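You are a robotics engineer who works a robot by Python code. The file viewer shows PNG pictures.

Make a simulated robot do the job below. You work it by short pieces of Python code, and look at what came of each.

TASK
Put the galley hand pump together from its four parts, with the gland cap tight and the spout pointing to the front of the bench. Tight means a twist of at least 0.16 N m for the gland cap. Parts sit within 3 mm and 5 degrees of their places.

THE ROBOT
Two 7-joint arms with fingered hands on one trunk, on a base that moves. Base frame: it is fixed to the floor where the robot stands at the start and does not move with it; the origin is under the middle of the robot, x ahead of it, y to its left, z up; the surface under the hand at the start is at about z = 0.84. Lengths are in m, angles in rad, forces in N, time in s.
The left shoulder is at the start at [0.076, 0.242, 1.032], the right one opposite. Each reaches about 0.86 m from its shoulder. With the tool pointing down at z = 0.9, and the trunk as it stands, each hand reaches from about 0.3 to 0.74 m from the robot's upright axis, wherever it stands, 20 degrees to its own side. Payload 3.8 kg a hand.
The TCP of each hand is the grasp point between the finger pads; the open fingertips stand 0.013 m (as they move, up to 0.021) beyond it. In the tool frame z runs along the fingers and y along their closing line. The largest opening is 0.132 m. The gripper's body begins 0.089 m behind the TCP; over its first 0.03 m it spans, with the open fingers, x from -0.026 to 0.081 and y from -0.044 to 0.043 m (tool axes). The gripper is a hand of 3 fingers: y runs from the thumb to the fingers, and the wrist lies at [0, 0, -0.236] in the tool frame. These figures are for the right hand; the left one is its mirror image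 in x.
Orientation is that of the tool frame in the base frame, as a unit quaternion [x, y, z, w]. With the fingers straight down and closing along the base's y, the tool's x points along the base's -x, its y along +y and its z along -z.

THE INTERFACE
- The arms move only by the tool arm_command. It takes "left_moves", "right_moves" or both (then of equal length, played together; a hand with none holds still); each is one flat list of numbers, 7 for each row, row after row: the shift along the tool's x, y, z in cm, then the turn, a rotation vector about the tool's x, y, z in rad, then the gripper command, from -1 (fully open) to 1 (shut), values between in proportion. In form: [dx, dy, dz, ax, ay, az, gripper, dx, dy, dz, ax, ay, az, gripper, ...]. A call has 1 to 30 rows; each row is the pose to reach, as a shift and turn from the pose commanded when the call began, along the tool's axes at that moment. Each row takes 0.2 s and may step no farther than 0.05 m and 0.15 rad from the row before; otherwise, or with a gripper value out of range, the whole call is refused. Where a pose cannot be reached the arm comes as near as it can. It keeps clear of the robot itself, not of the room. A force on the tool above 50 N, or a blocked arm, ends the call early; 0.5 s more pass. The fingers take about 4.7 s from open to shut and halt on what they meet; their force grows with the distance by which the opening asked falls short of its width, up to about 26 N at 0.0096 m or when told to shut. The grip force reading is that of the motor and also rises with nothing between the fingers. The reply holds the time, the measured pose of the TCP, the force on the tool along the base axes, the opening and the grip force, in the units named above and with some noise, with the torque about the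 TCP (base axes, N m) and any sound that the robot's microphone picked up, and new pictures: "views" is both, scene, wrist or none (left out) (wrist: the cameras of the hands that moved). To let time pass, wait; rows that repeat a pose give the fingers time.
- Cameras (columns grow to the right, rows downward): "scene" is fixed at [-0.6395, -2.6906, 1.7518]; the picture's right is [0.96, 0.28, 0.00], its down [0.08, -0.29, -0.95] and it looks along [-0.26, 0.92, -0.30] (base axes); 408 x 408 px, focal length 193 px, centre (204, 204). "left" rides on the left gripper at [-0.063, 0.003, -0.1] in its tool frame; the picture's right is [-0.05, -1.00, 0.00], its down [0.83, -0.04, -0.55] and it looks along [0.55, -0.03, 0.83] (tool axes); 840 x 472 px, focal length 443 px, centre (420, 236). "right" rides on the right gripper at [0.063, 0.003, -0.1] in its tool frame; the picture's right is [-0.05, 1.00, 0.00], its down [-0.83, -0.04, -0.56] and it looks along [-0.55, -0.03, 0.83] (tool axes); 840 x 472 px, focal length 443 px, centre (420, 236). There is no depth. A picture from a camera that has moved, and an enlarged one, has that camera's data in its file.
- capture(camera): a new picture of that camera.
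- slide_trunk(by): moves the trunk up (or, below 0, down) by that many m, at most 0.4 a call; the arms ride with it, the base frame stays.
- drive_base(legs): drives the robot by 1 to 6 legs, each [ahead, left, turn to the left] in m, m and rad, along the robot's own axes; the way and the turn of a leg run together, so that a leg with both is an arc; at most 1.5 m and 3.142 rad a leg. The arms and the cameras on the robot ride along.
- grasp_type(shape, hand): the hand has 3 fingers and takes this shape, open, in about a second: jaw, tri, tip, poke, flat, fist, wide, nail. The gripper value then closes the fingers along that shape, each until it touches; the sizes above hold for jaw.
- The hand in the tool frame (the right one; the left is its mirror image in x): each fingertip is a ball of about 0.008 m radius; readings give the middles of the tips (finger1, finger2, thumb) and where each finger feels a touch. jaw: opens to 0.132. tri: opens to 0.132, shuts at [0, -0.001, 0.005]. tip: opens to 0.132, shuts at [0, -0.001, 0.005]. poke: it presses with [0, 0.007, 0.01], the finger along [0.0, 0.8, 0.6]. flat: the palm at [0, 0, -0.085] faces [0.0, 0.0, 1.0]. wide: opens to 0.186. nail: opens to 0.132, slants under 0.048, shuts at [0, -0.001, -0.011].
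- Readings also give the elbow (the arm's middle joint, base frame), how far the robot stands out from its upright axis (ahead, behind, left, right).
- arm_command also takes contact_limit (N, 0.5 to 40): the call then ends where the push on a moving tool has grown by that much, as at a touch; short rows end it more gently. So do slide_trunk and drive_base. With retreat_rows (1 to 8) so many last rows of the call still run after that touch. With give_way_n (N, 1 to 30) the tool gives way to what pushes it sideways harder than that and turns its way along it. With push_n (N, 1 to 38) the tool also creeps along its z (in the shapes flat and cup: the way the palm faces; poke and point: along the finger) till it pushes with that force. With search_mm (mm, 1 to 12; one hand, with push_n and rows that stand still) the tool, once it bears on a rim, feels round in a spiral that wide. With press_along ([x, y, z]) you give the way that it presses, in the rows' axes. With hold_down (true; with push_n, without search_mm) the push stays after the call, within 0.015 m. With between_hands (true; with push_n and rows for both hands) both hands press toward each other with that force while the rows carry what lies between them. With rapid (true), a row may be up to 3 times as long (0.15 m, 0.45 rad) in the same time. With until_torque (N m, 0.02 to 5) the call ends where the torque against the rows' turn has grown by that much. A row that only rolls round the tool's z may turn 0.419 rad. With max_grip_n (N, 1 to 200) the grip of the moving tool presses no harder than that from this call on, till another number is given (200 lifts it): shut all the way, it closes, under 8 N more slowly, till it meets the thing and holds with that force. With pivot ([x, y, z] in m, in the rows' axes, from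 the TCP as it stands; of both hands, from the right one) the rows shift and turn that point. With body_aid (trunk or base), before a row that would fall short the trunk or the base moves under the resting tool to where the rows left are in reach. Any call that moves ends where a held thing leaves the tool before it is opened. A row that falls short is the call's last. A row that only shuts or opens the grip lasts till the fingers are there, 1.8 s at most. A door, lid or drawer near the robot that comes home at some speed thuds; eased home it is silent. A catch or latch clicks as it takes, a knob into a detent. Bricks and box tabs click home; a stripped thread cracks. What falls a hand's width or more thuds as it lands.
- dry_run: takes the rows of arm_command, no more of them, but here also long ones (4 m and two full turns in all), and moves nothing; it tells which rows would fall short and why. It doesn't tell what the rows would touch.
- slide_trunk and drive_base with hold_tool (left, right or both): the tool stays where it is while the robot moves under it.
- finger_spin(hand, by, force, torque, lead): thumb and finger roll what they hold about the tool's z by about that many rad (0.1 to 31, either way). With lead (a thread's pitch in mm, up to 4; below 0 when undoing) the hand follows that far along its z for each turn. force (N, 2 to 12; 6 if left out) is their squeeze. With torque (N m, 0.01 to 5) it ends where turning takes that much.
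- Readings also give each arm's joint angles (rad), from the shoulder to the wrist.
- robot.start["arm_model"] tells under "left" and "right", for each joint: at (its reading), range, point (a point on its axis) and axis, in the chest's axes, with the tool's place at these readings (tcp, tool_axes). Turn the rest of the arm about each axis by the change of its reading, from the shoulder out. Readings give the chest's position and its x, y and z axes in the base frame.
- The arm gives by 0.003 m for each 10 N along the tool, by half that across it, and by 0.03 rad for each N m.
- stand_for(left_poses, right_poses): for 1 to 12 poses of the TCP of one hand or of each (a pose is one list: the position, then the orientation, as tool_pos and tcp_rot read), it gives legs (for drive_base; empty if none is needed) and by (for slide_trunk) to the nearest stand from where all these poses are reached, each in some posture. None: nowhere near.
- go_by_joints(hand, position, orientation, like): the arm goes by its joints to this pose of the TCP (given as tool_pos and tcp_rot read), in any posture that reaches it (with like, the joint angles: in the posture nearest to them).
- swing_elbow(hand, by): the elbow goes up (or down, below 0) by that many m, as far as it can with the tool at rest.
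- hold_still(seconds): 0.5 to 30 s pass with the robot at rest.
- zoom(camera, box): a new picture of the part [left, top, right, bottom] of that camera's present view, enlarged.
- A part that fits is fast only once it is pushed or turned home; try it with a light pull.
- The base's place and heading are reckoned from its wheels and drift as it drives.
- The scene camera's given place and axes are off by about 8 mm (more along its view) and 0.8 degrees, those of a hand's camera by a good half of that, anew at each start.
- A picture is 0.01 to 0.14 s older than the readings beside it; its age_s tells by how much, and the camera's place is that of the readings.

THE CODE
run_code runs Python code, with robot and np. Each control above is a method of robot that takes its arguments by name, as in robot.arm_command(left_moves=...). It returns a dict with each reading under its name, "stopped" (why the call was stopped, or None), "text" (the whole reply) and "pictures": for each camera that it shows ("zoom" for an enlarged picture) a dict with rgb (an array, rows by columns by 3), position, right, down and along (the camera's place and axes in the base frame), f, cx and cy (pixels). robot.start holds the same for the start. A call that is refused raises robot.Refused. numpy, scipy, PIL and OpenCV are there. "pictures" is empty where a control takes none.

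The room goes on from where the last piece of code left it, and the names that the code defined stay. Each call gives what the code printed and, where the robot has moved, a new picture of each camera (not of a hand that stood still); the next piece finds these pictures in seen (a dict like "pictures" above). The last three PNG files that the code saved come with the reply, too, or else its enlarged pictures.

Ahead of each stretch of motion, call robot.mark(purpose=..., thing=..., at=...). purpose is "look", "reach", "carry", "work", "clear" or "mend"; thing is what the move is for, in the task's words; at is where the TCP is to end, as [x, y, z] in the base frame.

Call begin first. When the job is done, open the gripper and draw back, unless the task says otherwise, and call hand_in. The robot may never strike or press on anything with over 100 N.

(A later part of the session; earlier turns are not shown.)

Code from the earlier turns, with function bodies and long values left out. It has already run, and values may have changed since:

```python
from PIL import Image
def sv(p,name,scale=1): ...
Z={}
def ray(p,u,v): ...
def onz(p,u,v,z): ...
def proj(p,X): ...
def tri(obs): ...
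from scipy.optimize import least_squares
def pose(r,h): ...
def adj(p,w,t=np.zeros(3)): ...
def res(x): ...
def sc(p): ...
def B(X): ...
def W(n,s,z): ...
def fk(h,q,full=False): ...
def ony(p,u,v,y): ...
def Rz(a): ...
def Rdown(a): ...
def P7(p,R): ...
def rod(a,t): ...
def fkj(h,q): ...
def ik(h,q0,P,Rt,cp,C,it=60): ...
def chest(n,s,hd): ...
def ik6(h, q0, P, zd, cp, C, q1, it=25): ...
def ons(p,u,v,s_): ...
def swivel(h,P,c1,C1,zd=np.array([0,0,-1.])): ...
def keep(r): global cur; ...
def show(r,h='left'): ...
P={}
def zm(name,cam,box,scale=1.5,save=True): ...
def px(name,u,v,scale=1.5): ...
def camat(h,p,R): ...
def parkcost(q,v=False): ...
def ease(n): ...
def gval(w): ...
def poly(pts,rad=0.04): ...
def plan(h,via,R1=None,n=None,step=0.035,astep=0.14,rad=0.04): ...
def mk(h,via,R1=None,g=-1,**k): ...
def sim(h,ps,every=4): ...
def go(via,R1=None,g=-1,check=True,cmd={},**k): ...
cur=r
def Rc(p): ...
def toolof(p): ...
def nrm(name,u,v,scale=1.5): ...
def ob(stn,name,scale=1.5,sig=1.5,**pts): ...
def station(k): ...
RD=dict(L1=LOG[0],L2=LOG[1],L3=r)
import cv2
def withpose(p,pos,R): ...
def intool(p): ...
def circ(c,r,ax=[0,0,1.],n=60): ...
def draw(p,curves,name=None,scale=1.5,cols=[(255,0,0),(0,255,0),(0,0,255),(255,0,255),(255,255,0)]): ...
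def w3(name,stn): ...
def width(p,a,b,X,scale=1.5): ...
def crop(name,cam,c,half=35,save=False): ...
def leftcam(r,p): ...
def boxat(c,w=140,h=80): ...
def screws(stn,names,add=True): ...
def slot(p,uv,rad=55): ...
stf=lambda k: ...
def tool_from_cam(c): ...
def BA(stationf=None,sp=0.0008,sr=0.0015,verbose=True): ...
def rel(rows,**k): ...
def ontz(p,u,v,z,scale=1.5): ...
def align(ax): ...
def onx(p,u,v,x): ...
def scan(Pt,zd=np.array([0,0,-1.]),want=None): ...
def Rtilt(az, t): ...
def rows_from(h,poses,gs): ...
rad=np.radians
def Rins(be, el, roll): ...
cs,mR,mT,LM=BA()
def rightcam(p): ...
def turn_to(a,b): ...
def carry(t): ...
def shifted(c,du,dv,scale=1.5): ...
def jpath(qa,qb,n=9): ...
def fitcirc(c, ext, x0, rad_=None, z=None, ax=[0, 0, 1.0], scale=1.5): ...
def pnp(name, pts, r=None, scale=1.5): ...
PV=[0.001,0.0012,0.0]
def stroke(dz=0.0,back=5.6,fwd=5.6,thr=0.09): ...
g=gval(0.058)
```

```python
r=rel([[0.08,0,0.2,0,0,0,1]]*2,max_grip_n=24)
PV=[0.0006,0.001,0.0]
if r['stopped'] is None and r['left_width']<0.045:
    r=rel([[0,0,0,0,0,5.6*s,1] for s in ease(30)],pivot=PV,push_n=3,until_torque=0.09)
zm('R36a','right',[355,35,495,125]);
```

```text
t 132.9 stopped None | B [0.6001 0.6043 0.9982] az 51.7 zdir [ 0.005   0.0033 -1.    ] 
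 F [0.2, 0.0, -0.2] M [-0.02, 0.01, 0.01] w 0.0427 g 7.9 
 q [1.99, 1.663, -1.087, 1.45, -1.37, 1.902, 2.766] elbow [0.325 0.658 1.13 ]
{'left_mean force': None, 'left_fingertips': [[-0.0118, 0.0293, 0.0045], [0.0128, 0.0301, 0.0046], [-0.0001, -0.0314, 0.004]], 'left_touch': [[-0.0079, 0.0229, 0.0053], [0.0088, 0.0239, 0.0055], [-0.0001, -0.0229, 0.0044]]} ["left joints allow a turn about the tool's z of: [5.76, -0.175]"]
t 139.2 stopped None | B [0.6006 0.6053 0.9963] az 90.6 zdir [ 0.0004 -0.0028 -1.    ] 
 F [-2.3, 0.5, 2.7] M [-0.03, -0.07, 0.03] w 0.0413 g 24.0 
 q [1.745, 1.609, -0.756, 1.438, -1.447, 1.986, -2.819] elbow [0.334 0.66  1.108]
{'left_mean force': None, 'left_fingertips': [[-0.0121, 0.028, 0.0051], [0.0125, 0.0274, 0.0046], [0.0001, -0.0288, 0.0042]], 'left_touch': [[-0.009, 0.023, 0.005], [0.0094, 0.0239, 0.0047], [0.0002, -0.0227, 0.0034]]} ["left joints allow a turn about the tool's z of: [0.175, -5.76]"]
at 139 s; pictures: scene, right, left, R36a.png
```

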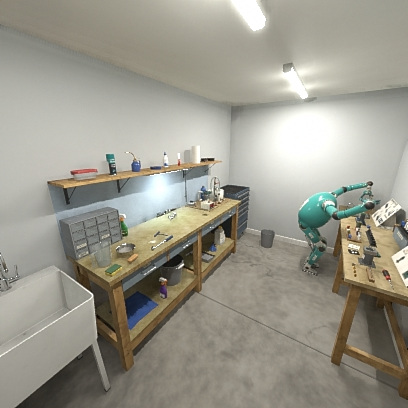

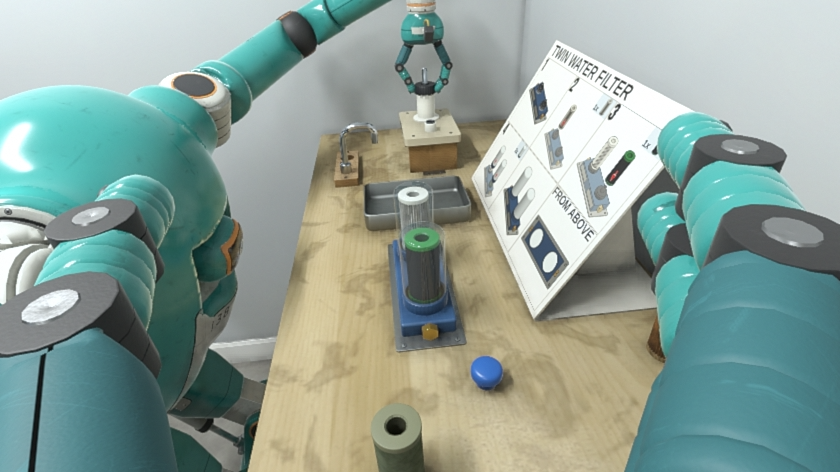

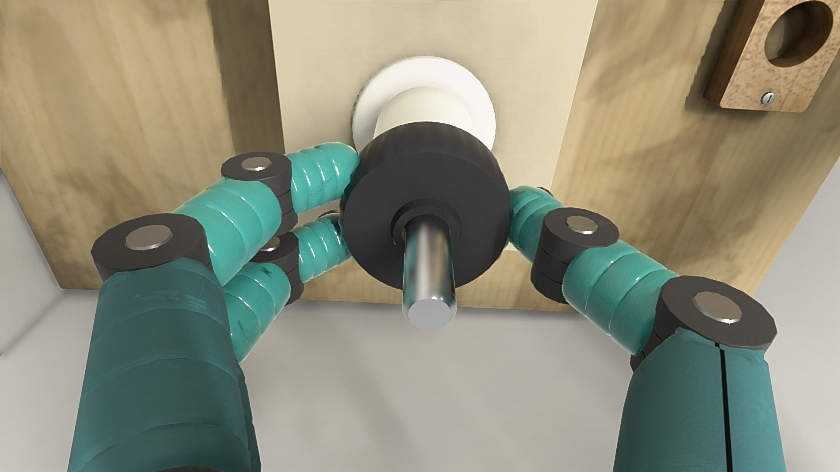

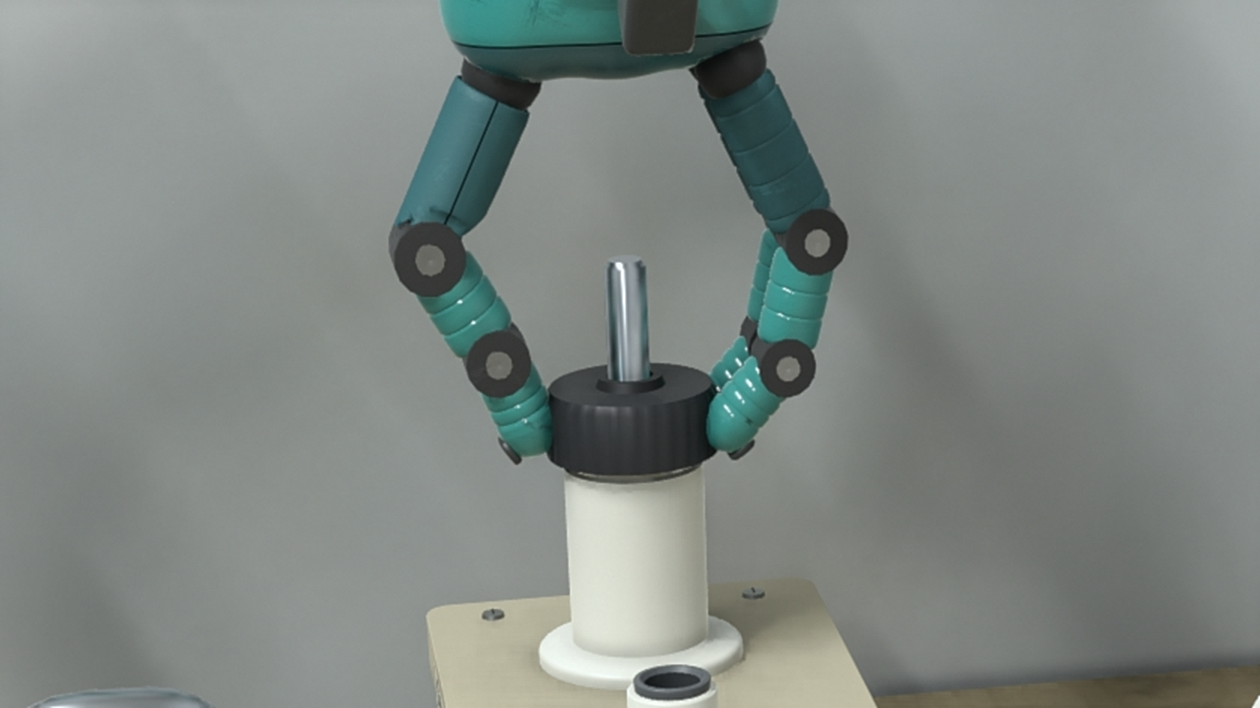

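```python
r=stroke(dz=0.0)
zm('R37a','right',[355,35,495,125]);
```

```text
t 144.0 stopped None | B [0.6017 0.6034 0.9935] az 51.7 zdir [ 0.0028 -0.0005 -1.    ] 
 F [0.5, 0.4, 1.1] M [0.02, 0.01, 0.0] w 0.058 g 0.0 
 q [1.904, 1.655, -0.993, 1.454, -1.389, 1.909, 2.775] elbow [0.328 0.66  1.124]
{'left_mean force': None, 'left_fingertips': [[-0.0116, 0.0372, 0.0048], [0.0123, 0.0368, 0.005], [-0.0004, -0.0374, 0.004]], 'left_touch': None} ["left joints allow a turn about the tool's z of: [5.76, -0.175]"]
t 145.4 stopped None | B [0.6002 0.6047 0.9936] az 51.4 zdir [ 0.0028 -0.0006 -1.    ] 
 F [-1.9, 1.6, 0.5] M [0.01, 0.0, 0.0] w 0.0415 g 23.9 
 q [1.902, 1.655, -0.993, 1.456, -1.388, 1.909, 2.77] elbow [0.328 0.66  1.124]
{'left_mean force': [-0.28, 0.04, 0.1], 'left_fingertips': [[-0.0122, 0.0284, 0.0057], [0.0116, 0.028, 0.0052], [-0.0004, -0.0294, 0.0034]], 'left_touch': [[-0.0088, 0.0227, 0.0045], [0.0098, 0.0228, 0.0052], [-0.0001, -0.0236, 0.0039]]} ["left joints allow a turn about the tool's z of: [5.76, -0.175]"]
t 151.8 stopped None | B [0.6013 0.6042 0.9885] az 90.8 zdir [ 0.0048 -0.0036 -1.    ] 
 F [-0.5, 3.0, 2.0] M [-0.02, -0.02, 0.05] w 0.0415 g 23.8 
 q [1.688, 1.604, -0.696, 1.452, -1.464, 1.984, -2.81] elbow [0.335 0.662 1.105]
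{'left_mean force': None, 'left_fingertips': [[-0.0122, 0.0284, 0.0057], [0.0116, 0.028, 0.0052], [-0.0004, -0.0294, 0.0034]], 'left_touch': [[-0.0091, 0.0227, 0.0049], [0.0093, 0.0223, 0.0044], [-0.0007, -0.0228, 0.003]]} ["left joints allow a turn about the tool's z of: [0.175, -5.76]"]
at 152 s; pictures: scene, right, left, R37a.png
```

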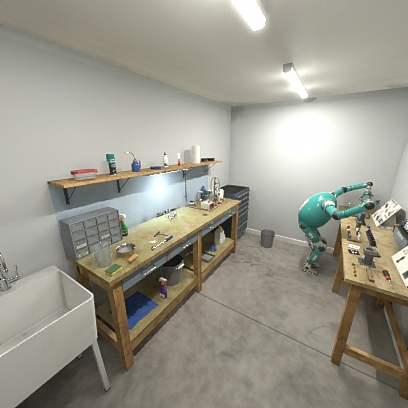

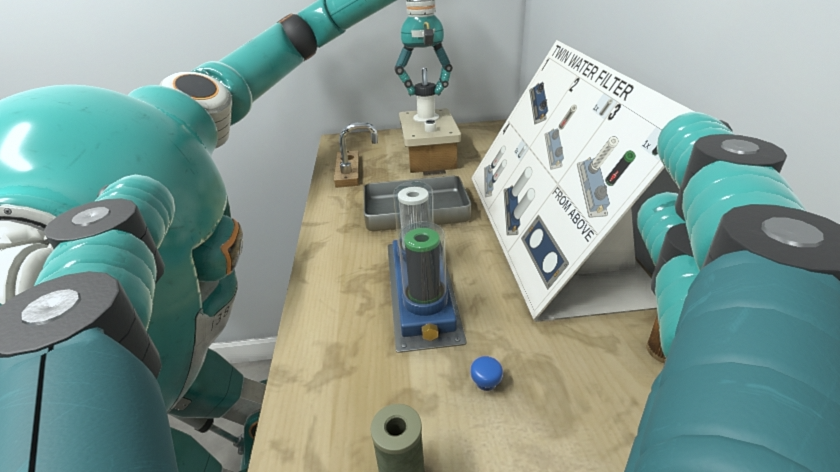

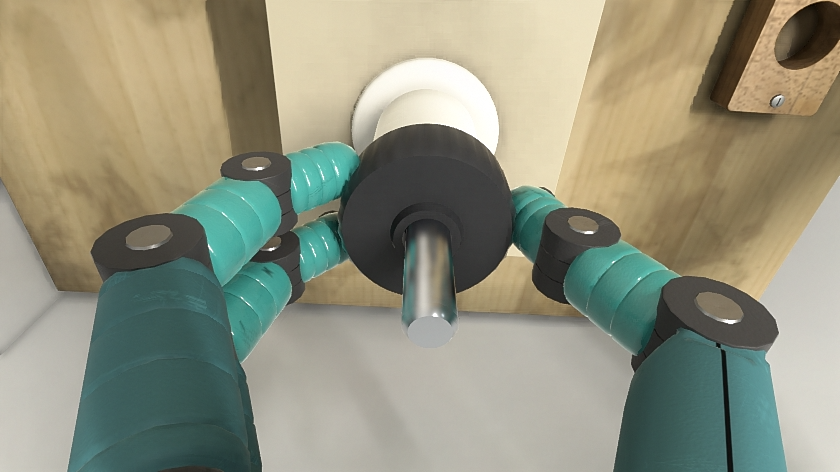

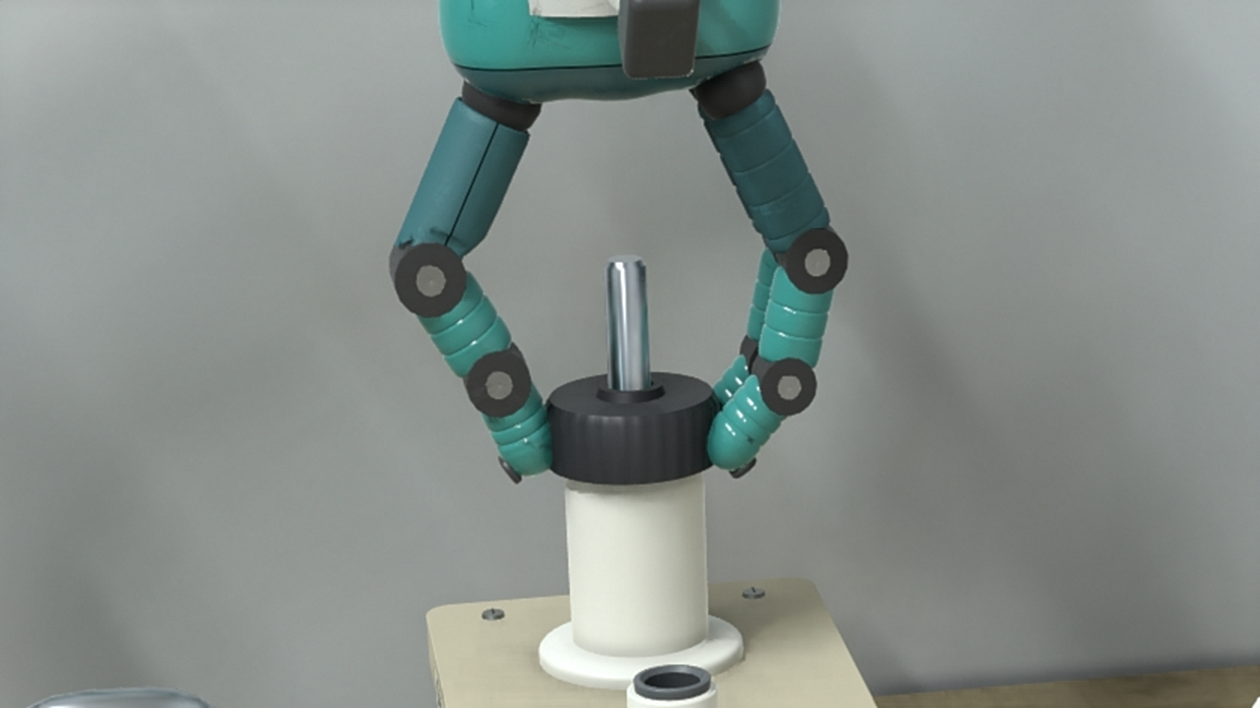

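```python
g=gval(0.058)
r=rel([[0,0,0,0,0,0,g]]+[[0,0,0,0,0,-5.6*s,g] for s in ease(17)])
dz=(r['left_tool_pos'][2]-0.9945)*100
r=rel([[0.05,0,dz,0,0,0,gval(0.054)]]+[[0.05,0,dz,0,0,0,1]]*2,max_grip_n=26)
if r['stopped'] is None and r['left_width']<0.045:
    r=rel([[0,0,0,0,0,3.6*s,1] for s in ease(30)],pivot=PV,push_n=2,until_torque=0.09)
zm('L38a','left',[230,90,630,320]);zm('R38a','right',[355,35,495,125]);
```

```text
t 156.5 stopped None | B [0.6029 0.6039 0.988 ] az 51.6 zdir [ 0.0017  0.0011 -1.    ] 
 F [0.6, -0.2, -0.4] M [-0.02, -0.01, 0.01] w 0.0576 g 0.1 
 q [1.794, 1.635, -0.869, 1.461, -1.417, 1.927, 2.784] elbow [0.331 0.658 1.115]
{'left_mean force': None, 'left_fingertips': [[-0.012, 0.0368, 0.0049], [0.0131, 0.0352, 0.0043], [0.0, -0.0382, 0.0035]], 'left_touch': None} ["left joints allow a turn about the tool's z of: [5.76, -0.175]"]
t 158.2 stopped None | B [0.602  0.6038 0.9951] az 51.4 zdir [ 0.0028 -0.0006 -1.    ] 
 F [0.9, -0.2, 0.0] M [0.0, 0.0, 0.06] w 0.0411 g 26.1 
 q [1.808, 1.628, -0.866, 1.447, -1.422, 1.944, 2.777] elbow [0.332 0.66  1.12 ]
{'left_mean force': [-0.1, -0.73, 0.0], 'left_fingertips': [[-0.0118, 0.0264, 0.0041], [0.0117, 0.0264, 0.0051], [0.0004, -0.0312, 0.0039]], 'left_touch': [[-0.0095, 0.0205, 0.0051], [0.009, 0.0224, 0.0042], [0.0009, -0.0257, 0.0042]]} ["left joints allow a turn about the tool's z of: [5.76, -0.175]"]
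t 161.9 stopped stopped in row 16 (left hand): the torque grew by the amount asked; the commanded pose is now the measured one | B [0.6021 0.6048 0.9935] az -48.0 zdir [-0.0082  0.0003 -1.    ] 
 F [-1.5, 0.4, 0.8] M [0.03, 0.05, -0.17] w 0.0413 g 25.9 
 q [1.747, 1.607, -0.777, 1.436, -1.449, 1.979, 1.04] elbow [0.333 0.66  1.112]
{'left_mean force': None, 'left_fingertips': [[-0.0118, 0.0264, 0.0041], [0.0117, 0.0264, 0.0051], [0.0006, -0.0301, 0.0028]], 'left_touch': [[-0.0095, 0.0204, 0.0044], [0.0084, 0.0224, 0.005], [0.0017, -0.0251, 0.0034]]} ["left joints allow a turn about the tool's z of: [4.014, -1.92]", 'stopped in row 16 (left hand): the torque grew by the amount asked; the commanded pose is now the measured one']
at 162 s; pictures: scene, right, left, L38a.png, R38a.png
```

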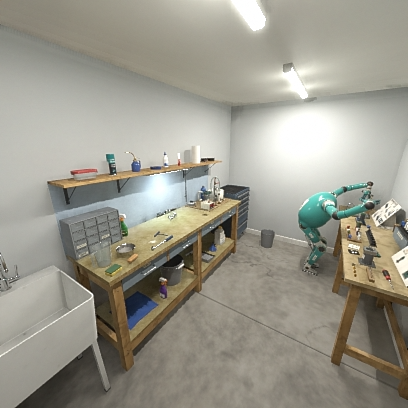

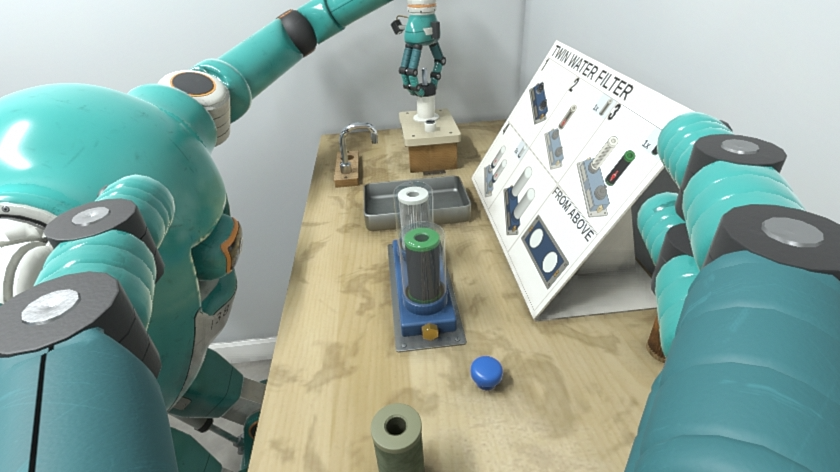

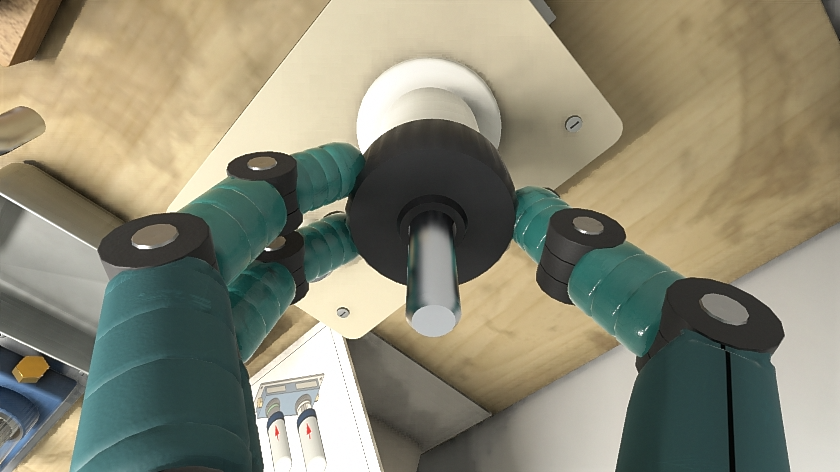

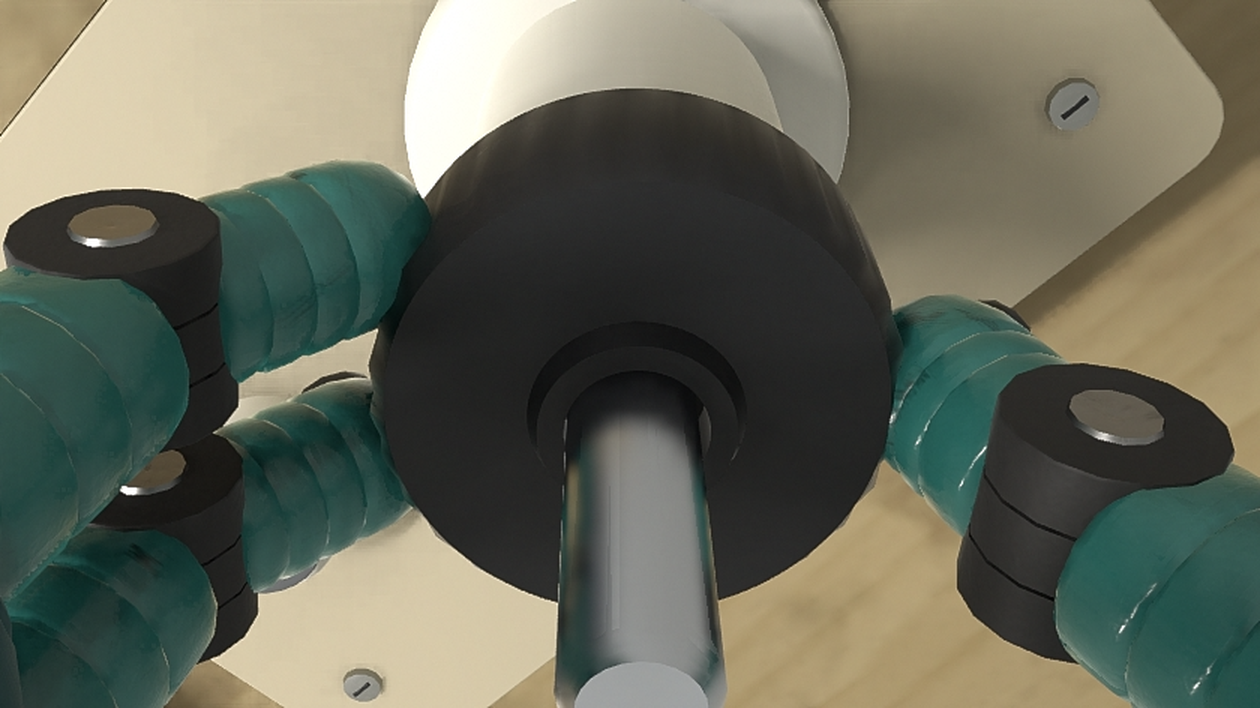

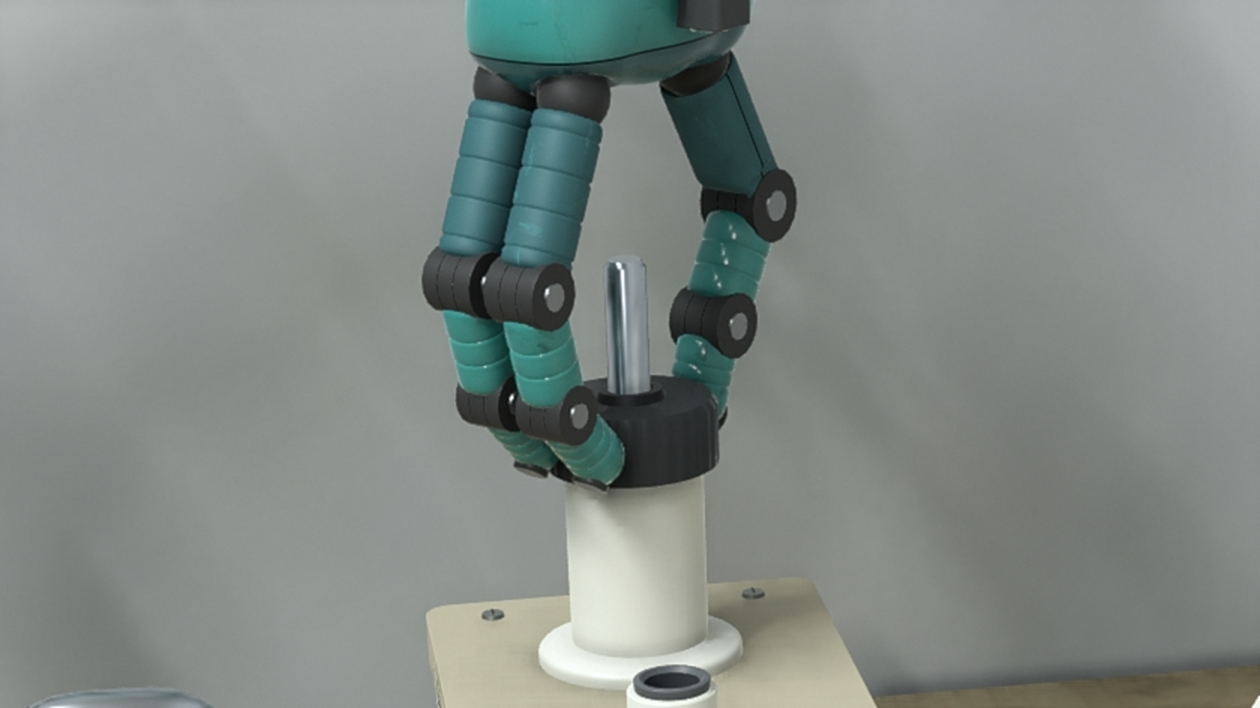

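```python
PV=[0.0006,-0.001,0.0]
print(cur['text'].split('\n')[-3:])
for i in range(8):
    r=keep(robot.arm_command(left_moves=[0,0,0,0,0,0.015,1,0,0,0,0,0,0.03,1],pivot=PV))
    print(r['t'],r['left_joint angles'][6],r['left_moment'],r['left_ft_force'],r['stopped'],r.get('heard'))
    if r['left_moment'][2]>0.235 or r['stopped'] or r.get('heard'): break
zm('L39a','left',[230,90,630,320]);
```

```text
['chest position: [0.1804, 0.0932, 1.0464]', 'chest axes: [[0.842, -0.2282, -0.4889], [0.2617, 0.9652, 0.0001], [0.4718, -0.1281, 0.8723]]', 'stopped in row 16 (left hand): the torque grew by the amount asked; the commanded pose is now the measured one']
162.7 1.014 [-0.01, 0.03, 0.01] [-1.0, 1.4, 1.4] None None
163.3 0.991 [-0.01, 0.04, 0.14] [-0.6, 3.2, 0.6] None None
164.0 0.958 [-0.04, 0.05, 0.26] [-3.3, 0.1, 1.7] None None
at 164 s; pictures: scene, right, left, L39a.png
```

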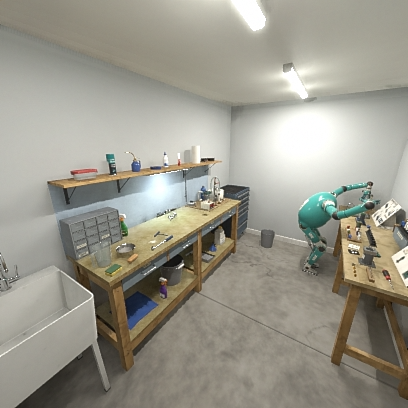

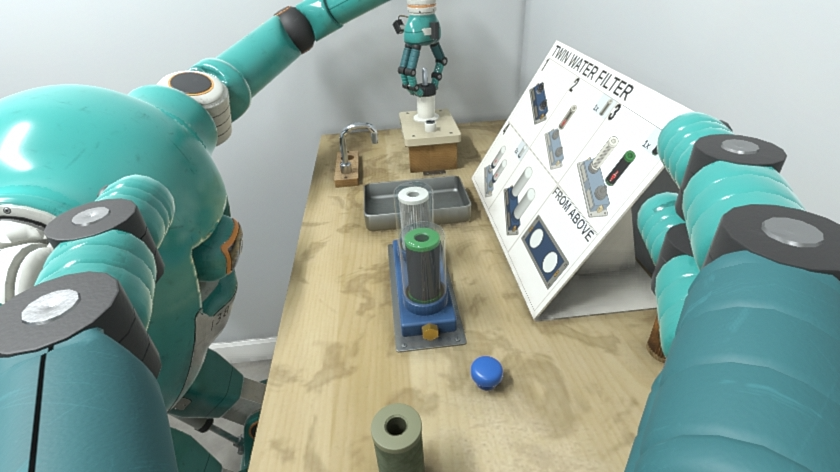

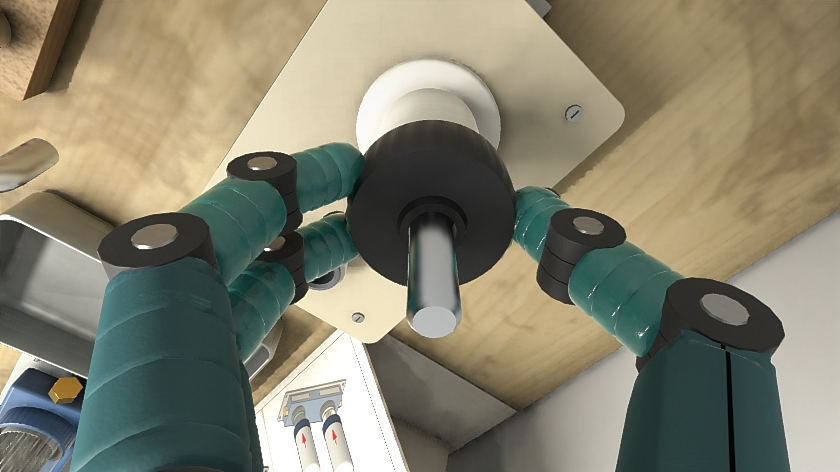

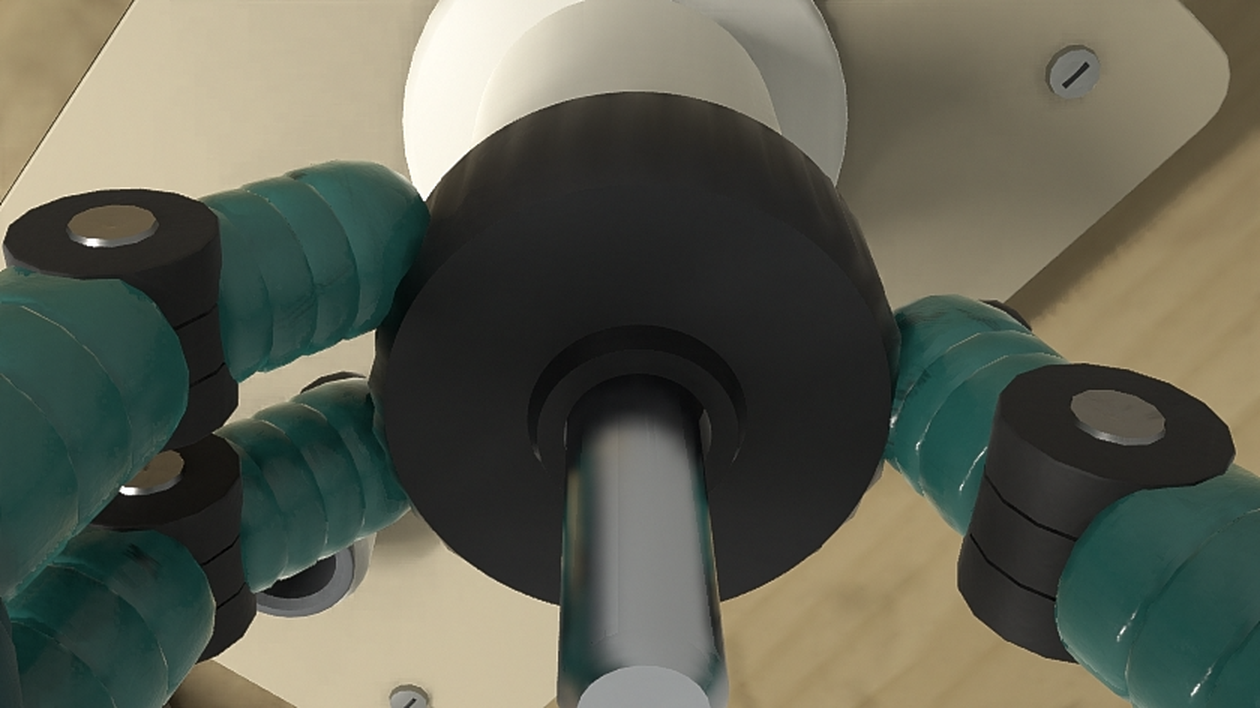

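```python
r=keep(robot.hold_still(seconds=0.5));print(r['left_moment'],r['left_mean force'],r['left_joint angles'][6],r.get('heard'))
# knob silhouette fit: rounded head + stem, from three views
def sil(p,box=None):
    a=p['rgb'].astype(int);m=((a[...,2]-a[...,0])>12).astype(np.uint8);m=cv2.morphologyEx(m,cv2.MORPH_CLOSE,np.ones((5,5)))
    n,lab,stt,cen=cv2.connectedComponentsWithStats(m);k=lab[236,420];c=max(cv2.findContours((lab==k).astype(np.uint8),cv2.RETR_EXTERNAL,cv2.CHAIN_APPROX_NONE)[0],key=len)[:,0]+0.5
    return c
ang=np.linspace(0,2*np.pi,48,endpoint=False);U=np.stack([np.cos(ang),np.sin(ang)],1)
def knobpts(c,Rh,z0,z1,rt,rb,Rs,R=np.eye(3)):
    prof=[(Rs,0)]+[(Rh-rb+rb*np.sin(t),z0+rb-rb*np.cos(t)) for t in np.linspace(0,np.pi/2,6)]+[(Rh-rt+rt*np.cos(t),z1-rt+rt*np.sin(t)) for t in np.linspace(0,np.pi/2,8)]
    return c+np.vstack([circ([0,0,z],r_,n=72) for r_,z in prof])@R.T
views=[leftcam(RD['L26'],P['L26k']),withpose(P['Rknob'],*cs['R8']),P['R1b']]
sup=[(sil(v)@U.T).max(0)+0.5 for v in views]
def f(x):
    e=[]
    for i,(v,s_) in enumerate(zip(views,sup)):
        e+=list((proj(v,knobpts(np.r_[x[6+2*i:8+2*i],0.8403],*x[:6]))@U.T).max(0)-s_)
    return e
K0=W(0.58,-0.075,0)[:2]
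s=least_squares(f,np.r_[0.018,0.012,0.028,0.005,0.003,0.012,K0,K0,K0],x_scale=1e-3,loss='soft_l1');KP=s.x[:6];print(KP,np.abs(s.fun).mean(),[B(np.r_[s.x[6+2*i:8+2*i],0]) for i in range(3)])
KN=np.r_[s.x[6:8],0.8403]
im=Image.fromarray(Z['c']['rgb']).crop((45,290,105,335)).resize((840,630),Image.BICUBIC);im.save('kside.png')
```

```text
[-0.01, 0.06, 0.2] [-3.37, -0.11, 1.67] 0.958 None
[0.0179 0.0073 0.0279 0.0052 0.0101 0.011 ] 0.7602880076483248 [array([ 0.5859, -0.0723,  0.    ]), array([ 0.585 , -0.0694,  0.    ]), array([ 0.5754, -0.0725,  0.    ])]
at 165 s; pictures: scene, right, kside.png
```

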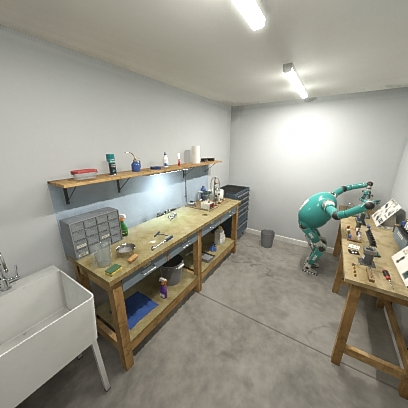

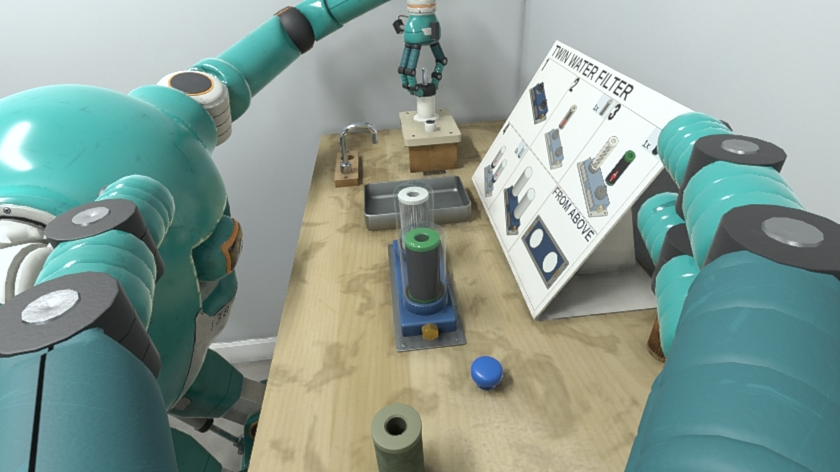

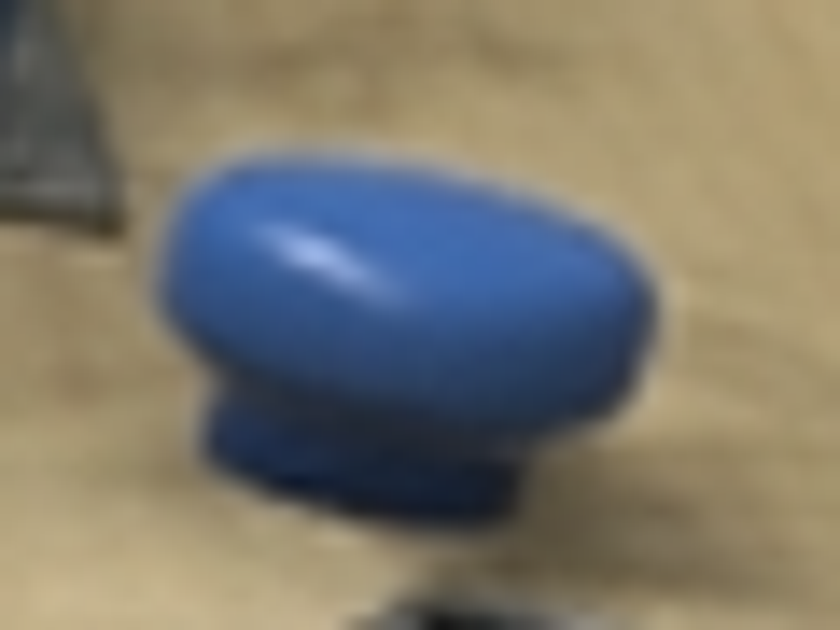

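```python
r=keep(robot.arm_command(left_moves=[0,0,0,0,0,0.02,1,0,0,0,0,0,0.04,1,0,0,0,0,0,0.05,1],pivot=PV))
print(r['t'],r['left_joint angles'][6],r['left_moment'],r['left_ft_force'],r['stopped'],r.get('heard'))
zm('L40a','left',[230,90,630,320],save=False)
def bright(n): return np.clip(P[n]['rgb'][30:420,230:620].astype(float)*3,0,255).astype(np.uint8)
Image.fromarray(np.hstack([bright(n) for n in ['L38a','L39a','L40a']])).save('caps.png')
```

```text
165.3 0.915 [0.03, 0.02, 0.28] [-3.5, 0.8, 0.4] None None
at 165 s; pictures: scene, right, caps.png
```

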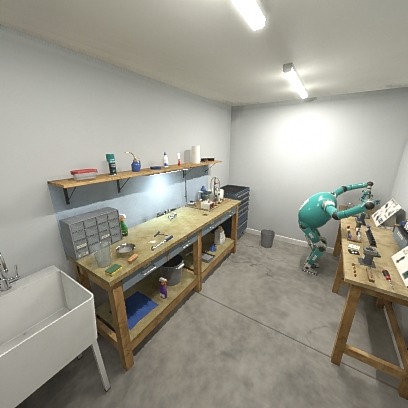

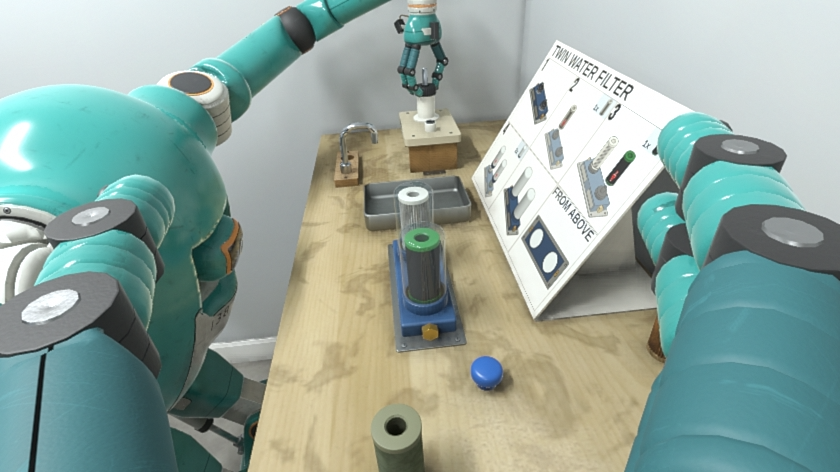

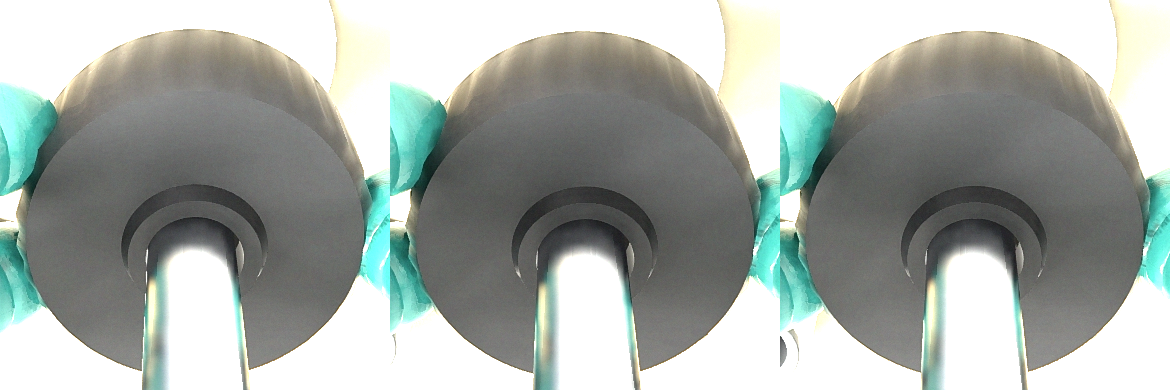

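```python
p0,R0=pose(cur,'left');RK=Rdown(rad(-90))
via=[np.r_[p0[:2],1.062],W(0.54,0.25,1.045),W(0.55,-0.03,1.02),KN+[0,0,0.10]]
ps=[(p0,R0)]+plan('left',via,RK,step=0.036,rad=0.025);print(len(ps),[B(p).round(3) for p,R in ps[:7]])
g=gval(0.056)
ch=ps+[(KN+[0,0,0.025],RK)]
d=robot.dry_run(left_moves=rows_from('left',ch[-30:],[g]*len(ch[-30:])));print(d['text']);sim('left',ch,4)
if 'every row is in reach' in d['text']:
    robot.mark(purpose='clear',thing='gland cap',at=[float(a) for a in via[0]])
    r=rel([[0,0,0,0,0,0,g]])
    robot.mark(purpose='reach',thing='knob of the hand pump',at=[float(a) for a in KN+[0,0,0.025]])
    r=go(via,RK,g=g,step=0.036,rad=0.025)
    c=proj(leftcam(cur,robot.capture(camera='left')['pictures']['left']),KN+[0,0,0.02]);zm('L41a','left',boxat(c,240,135));
```

```text
26 [array([0.602, 0.605, 0.994]), array([0.602, 0.605, 1.001]), array([0.602, 0.605, 1.022]), array([0.601, 0.599, 1.055]), array([0.595, 0.566, 1.06 ]), array([0.589, 0.531, 1.058]), array([0.583, 0.497, 1.057])]
every row is in reach
left fingertips at the last pose, as now bent (base frame): [[0.514, -0.21, 0.862], [0.507, -0.233, 0.862], [0.566, -0.238, 0.864]]
0 [ 1.86  1.63 -0.93  1.43 -1.41  1.95  0.91] 0.0 elbow [0.33 0.66 1.12] wrist [0.6  0.6  1.23]
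4 [ 2.37  1.6  -1.37  1.41 -1.29  2.    0.92] 0.0 elbow [0.34 0.64 1.17] wrist [0.6  0.57 1.3 ]
8 [ 2.53  1.48 -1.5   1.71 -1.1   1.86  1.24] 0.0 elbow [0.36 0.61 1.2 ] wrist [0.57 0.43 1.29]
12 [ 2.62  1.21 -1.53  1.8  -0.99  1.71  1.47] 0.0 elbow [0.41 0.55 1.23] wrist [0.55 0.29 1.28]
16 [ 2.63  0.83 -1.51  1.62 -0.98  1.62  1.54] 0.0 elbow [0.45 0.43 1.24] wrist [0.54 0.15 1.27]
20 [ 2.65  0.39 -1.5   1.18 -1.    1.63  1.44] 0.0 elbow [0.46 0.29 1.23] wrist [0.55 0.01 1.26]
24 [ 2.55  0.03 -1.55  0.67 -1.08  1.62  1.16] 0.0 elbow [0.44 0.19 1.16] wrist [ 0.58 -0.07  1.18]
26 [ 2.43  0.01 -1.61  0.76 -1.13  1.47  1.2 ] 0.0 elbow [0.45 0.2  1.12] wrist [ 0.59 -0.07  1.1 ]
t 166.8 stopped None | B [0.6022 0.6049 0.9935] az -54.9 zdir [-0.0113  0.004  -0.9999] 
 F [-1.4, 0.6, 0.3] M [0.01, 0.03, 0.02] w 0.0556 g 0.0 
 q [1.822, 1.625, -0.876, 1.435, -1.422, 1.958, 0.915] elbow [0.334 0.658 1.117]
{'left_mean force': [-0.48, 0.3, 0.26], 'left_fingertips': [[-0.0118, 0.0355, 0.0053], [0.0126, 0.0357, 0.005], [0.0001, -0.0369, 0.0042]], 'left_touch': None} ["left joints allow a turn about the tool's z of: [3.84, -2.094]"]
t 172.4 stopped None | B [ 0.5777 -0.0741  0.9416] az -90.6 zdir [ 0.0092 -0.0045 -0.9999] 
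 F [0.1, -0.2, -0.6] M [-0.03, 0.0, 0.0] w 0.0561 g 0.1 
 q [2.468, 0.03, -1.354, 0.731, -1.297, 1.667, 1.218] elbow [0.451 0.197 1.141]
at 172 s; pictures: scene, right, left, L41a.png
```

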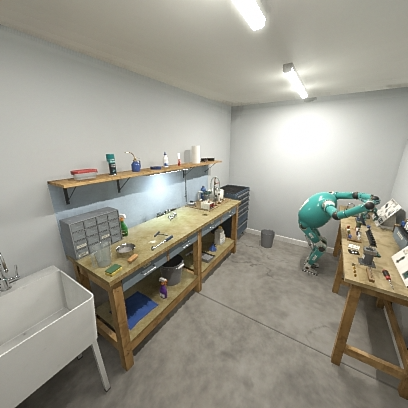

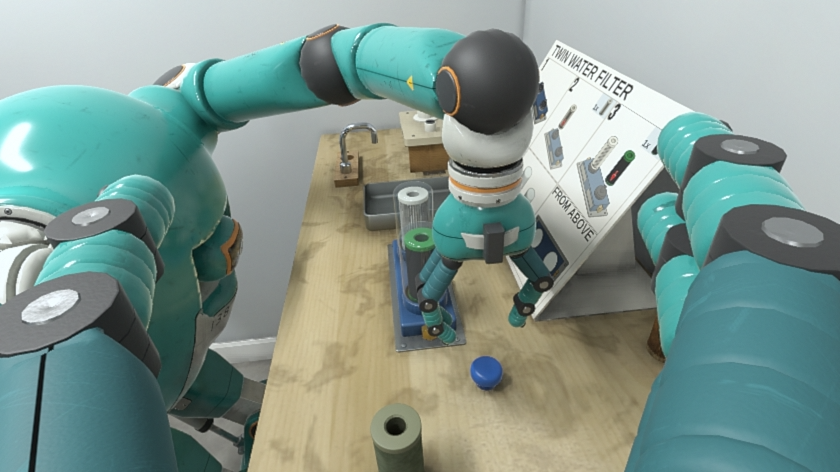

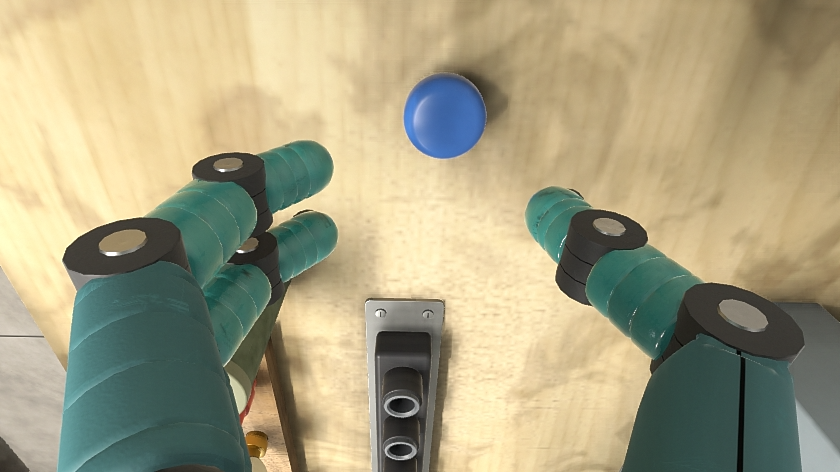

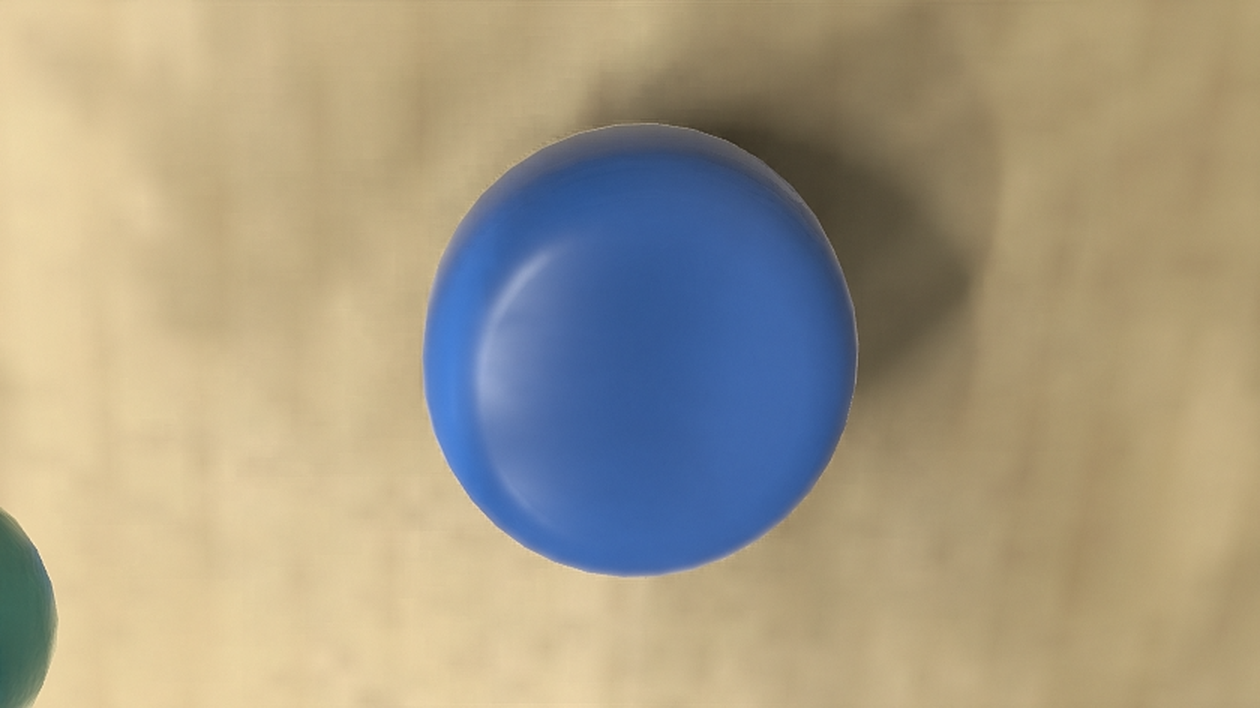

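```python
def sil(p,seed=(420,236)):
    a=p['rgb'].astype(int);m=(((a[...,2]-a[...,0])>12)&((a[...,2]-a[...,1])>10)).astype(np.uint8);m=cv2.morphologyEx(m,cv2.MORPH_CLOSE,np.ones((5,5)))
    n,lab,stt,cen=cv2.connectedComponentsWithStats(m);k=1+stt[1:,4].argmax();c=max(cv2.findContours((lab==k).astype(np.uint8),cv2.RETR_EXTERNAL,cv2.CHAIN_APPROX_NONE)[0],key=len)[:,0]+0.5
    return c
def knobext(c,cen,R=np.eye(3)):
    uv=proj(c,knobpts(cen,*KP,R=R))*1.5;return np.array([uv[:,0].min(),uv[:,0].max(),uv[:,1].min(),uv[:,1].max()])
c=leftcam(cur,P['L41a'])
s=least_squares(lambda x:knobext(c,np.r_[x,0.8403])-[423,858,123,577],KN[:2],x_scale=1e-3);KN=np.r_[s.x,0.8403];print(B(KN),s.fun)
GK=KN+W(0.0012,0.001,0.0255)
r=go([GK+[0,0,0.03],GK],RK,g=gval(0.048),step=0.02);print(r['left_fingertips'])
zm('L42a','left',[230,90,630,320]);zm('R42a','right',[416,333,556,413]);
```

```text
[ 0.5865 -0.0725  0.8403] [ 0.3355 -0.3371  1.5016 -1.8123]
t 174.0 stopped None | B [ 0.5873 -0.0691  0.8667] az -90.2 zdir [-0.0044  0.0008 -1.    ] 
 F [0.0, 1.2, -0.8] M [-0.01, -0.01, -0.04] w 0.0473 g 0.1 
 q [2.34, 0.021, -1.415, 0.777, -1.349, 1.564, 1.23] elbow [0.464 0.202 1.098]
[[-0.0114, 0.0325, 0.0048], [0.0119, 0.0314, 0.0056], [0.0003, -0.0331, 0.0045]]
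at 174 s; pictures: scene, right, left, L42a.png, R42a.png
```

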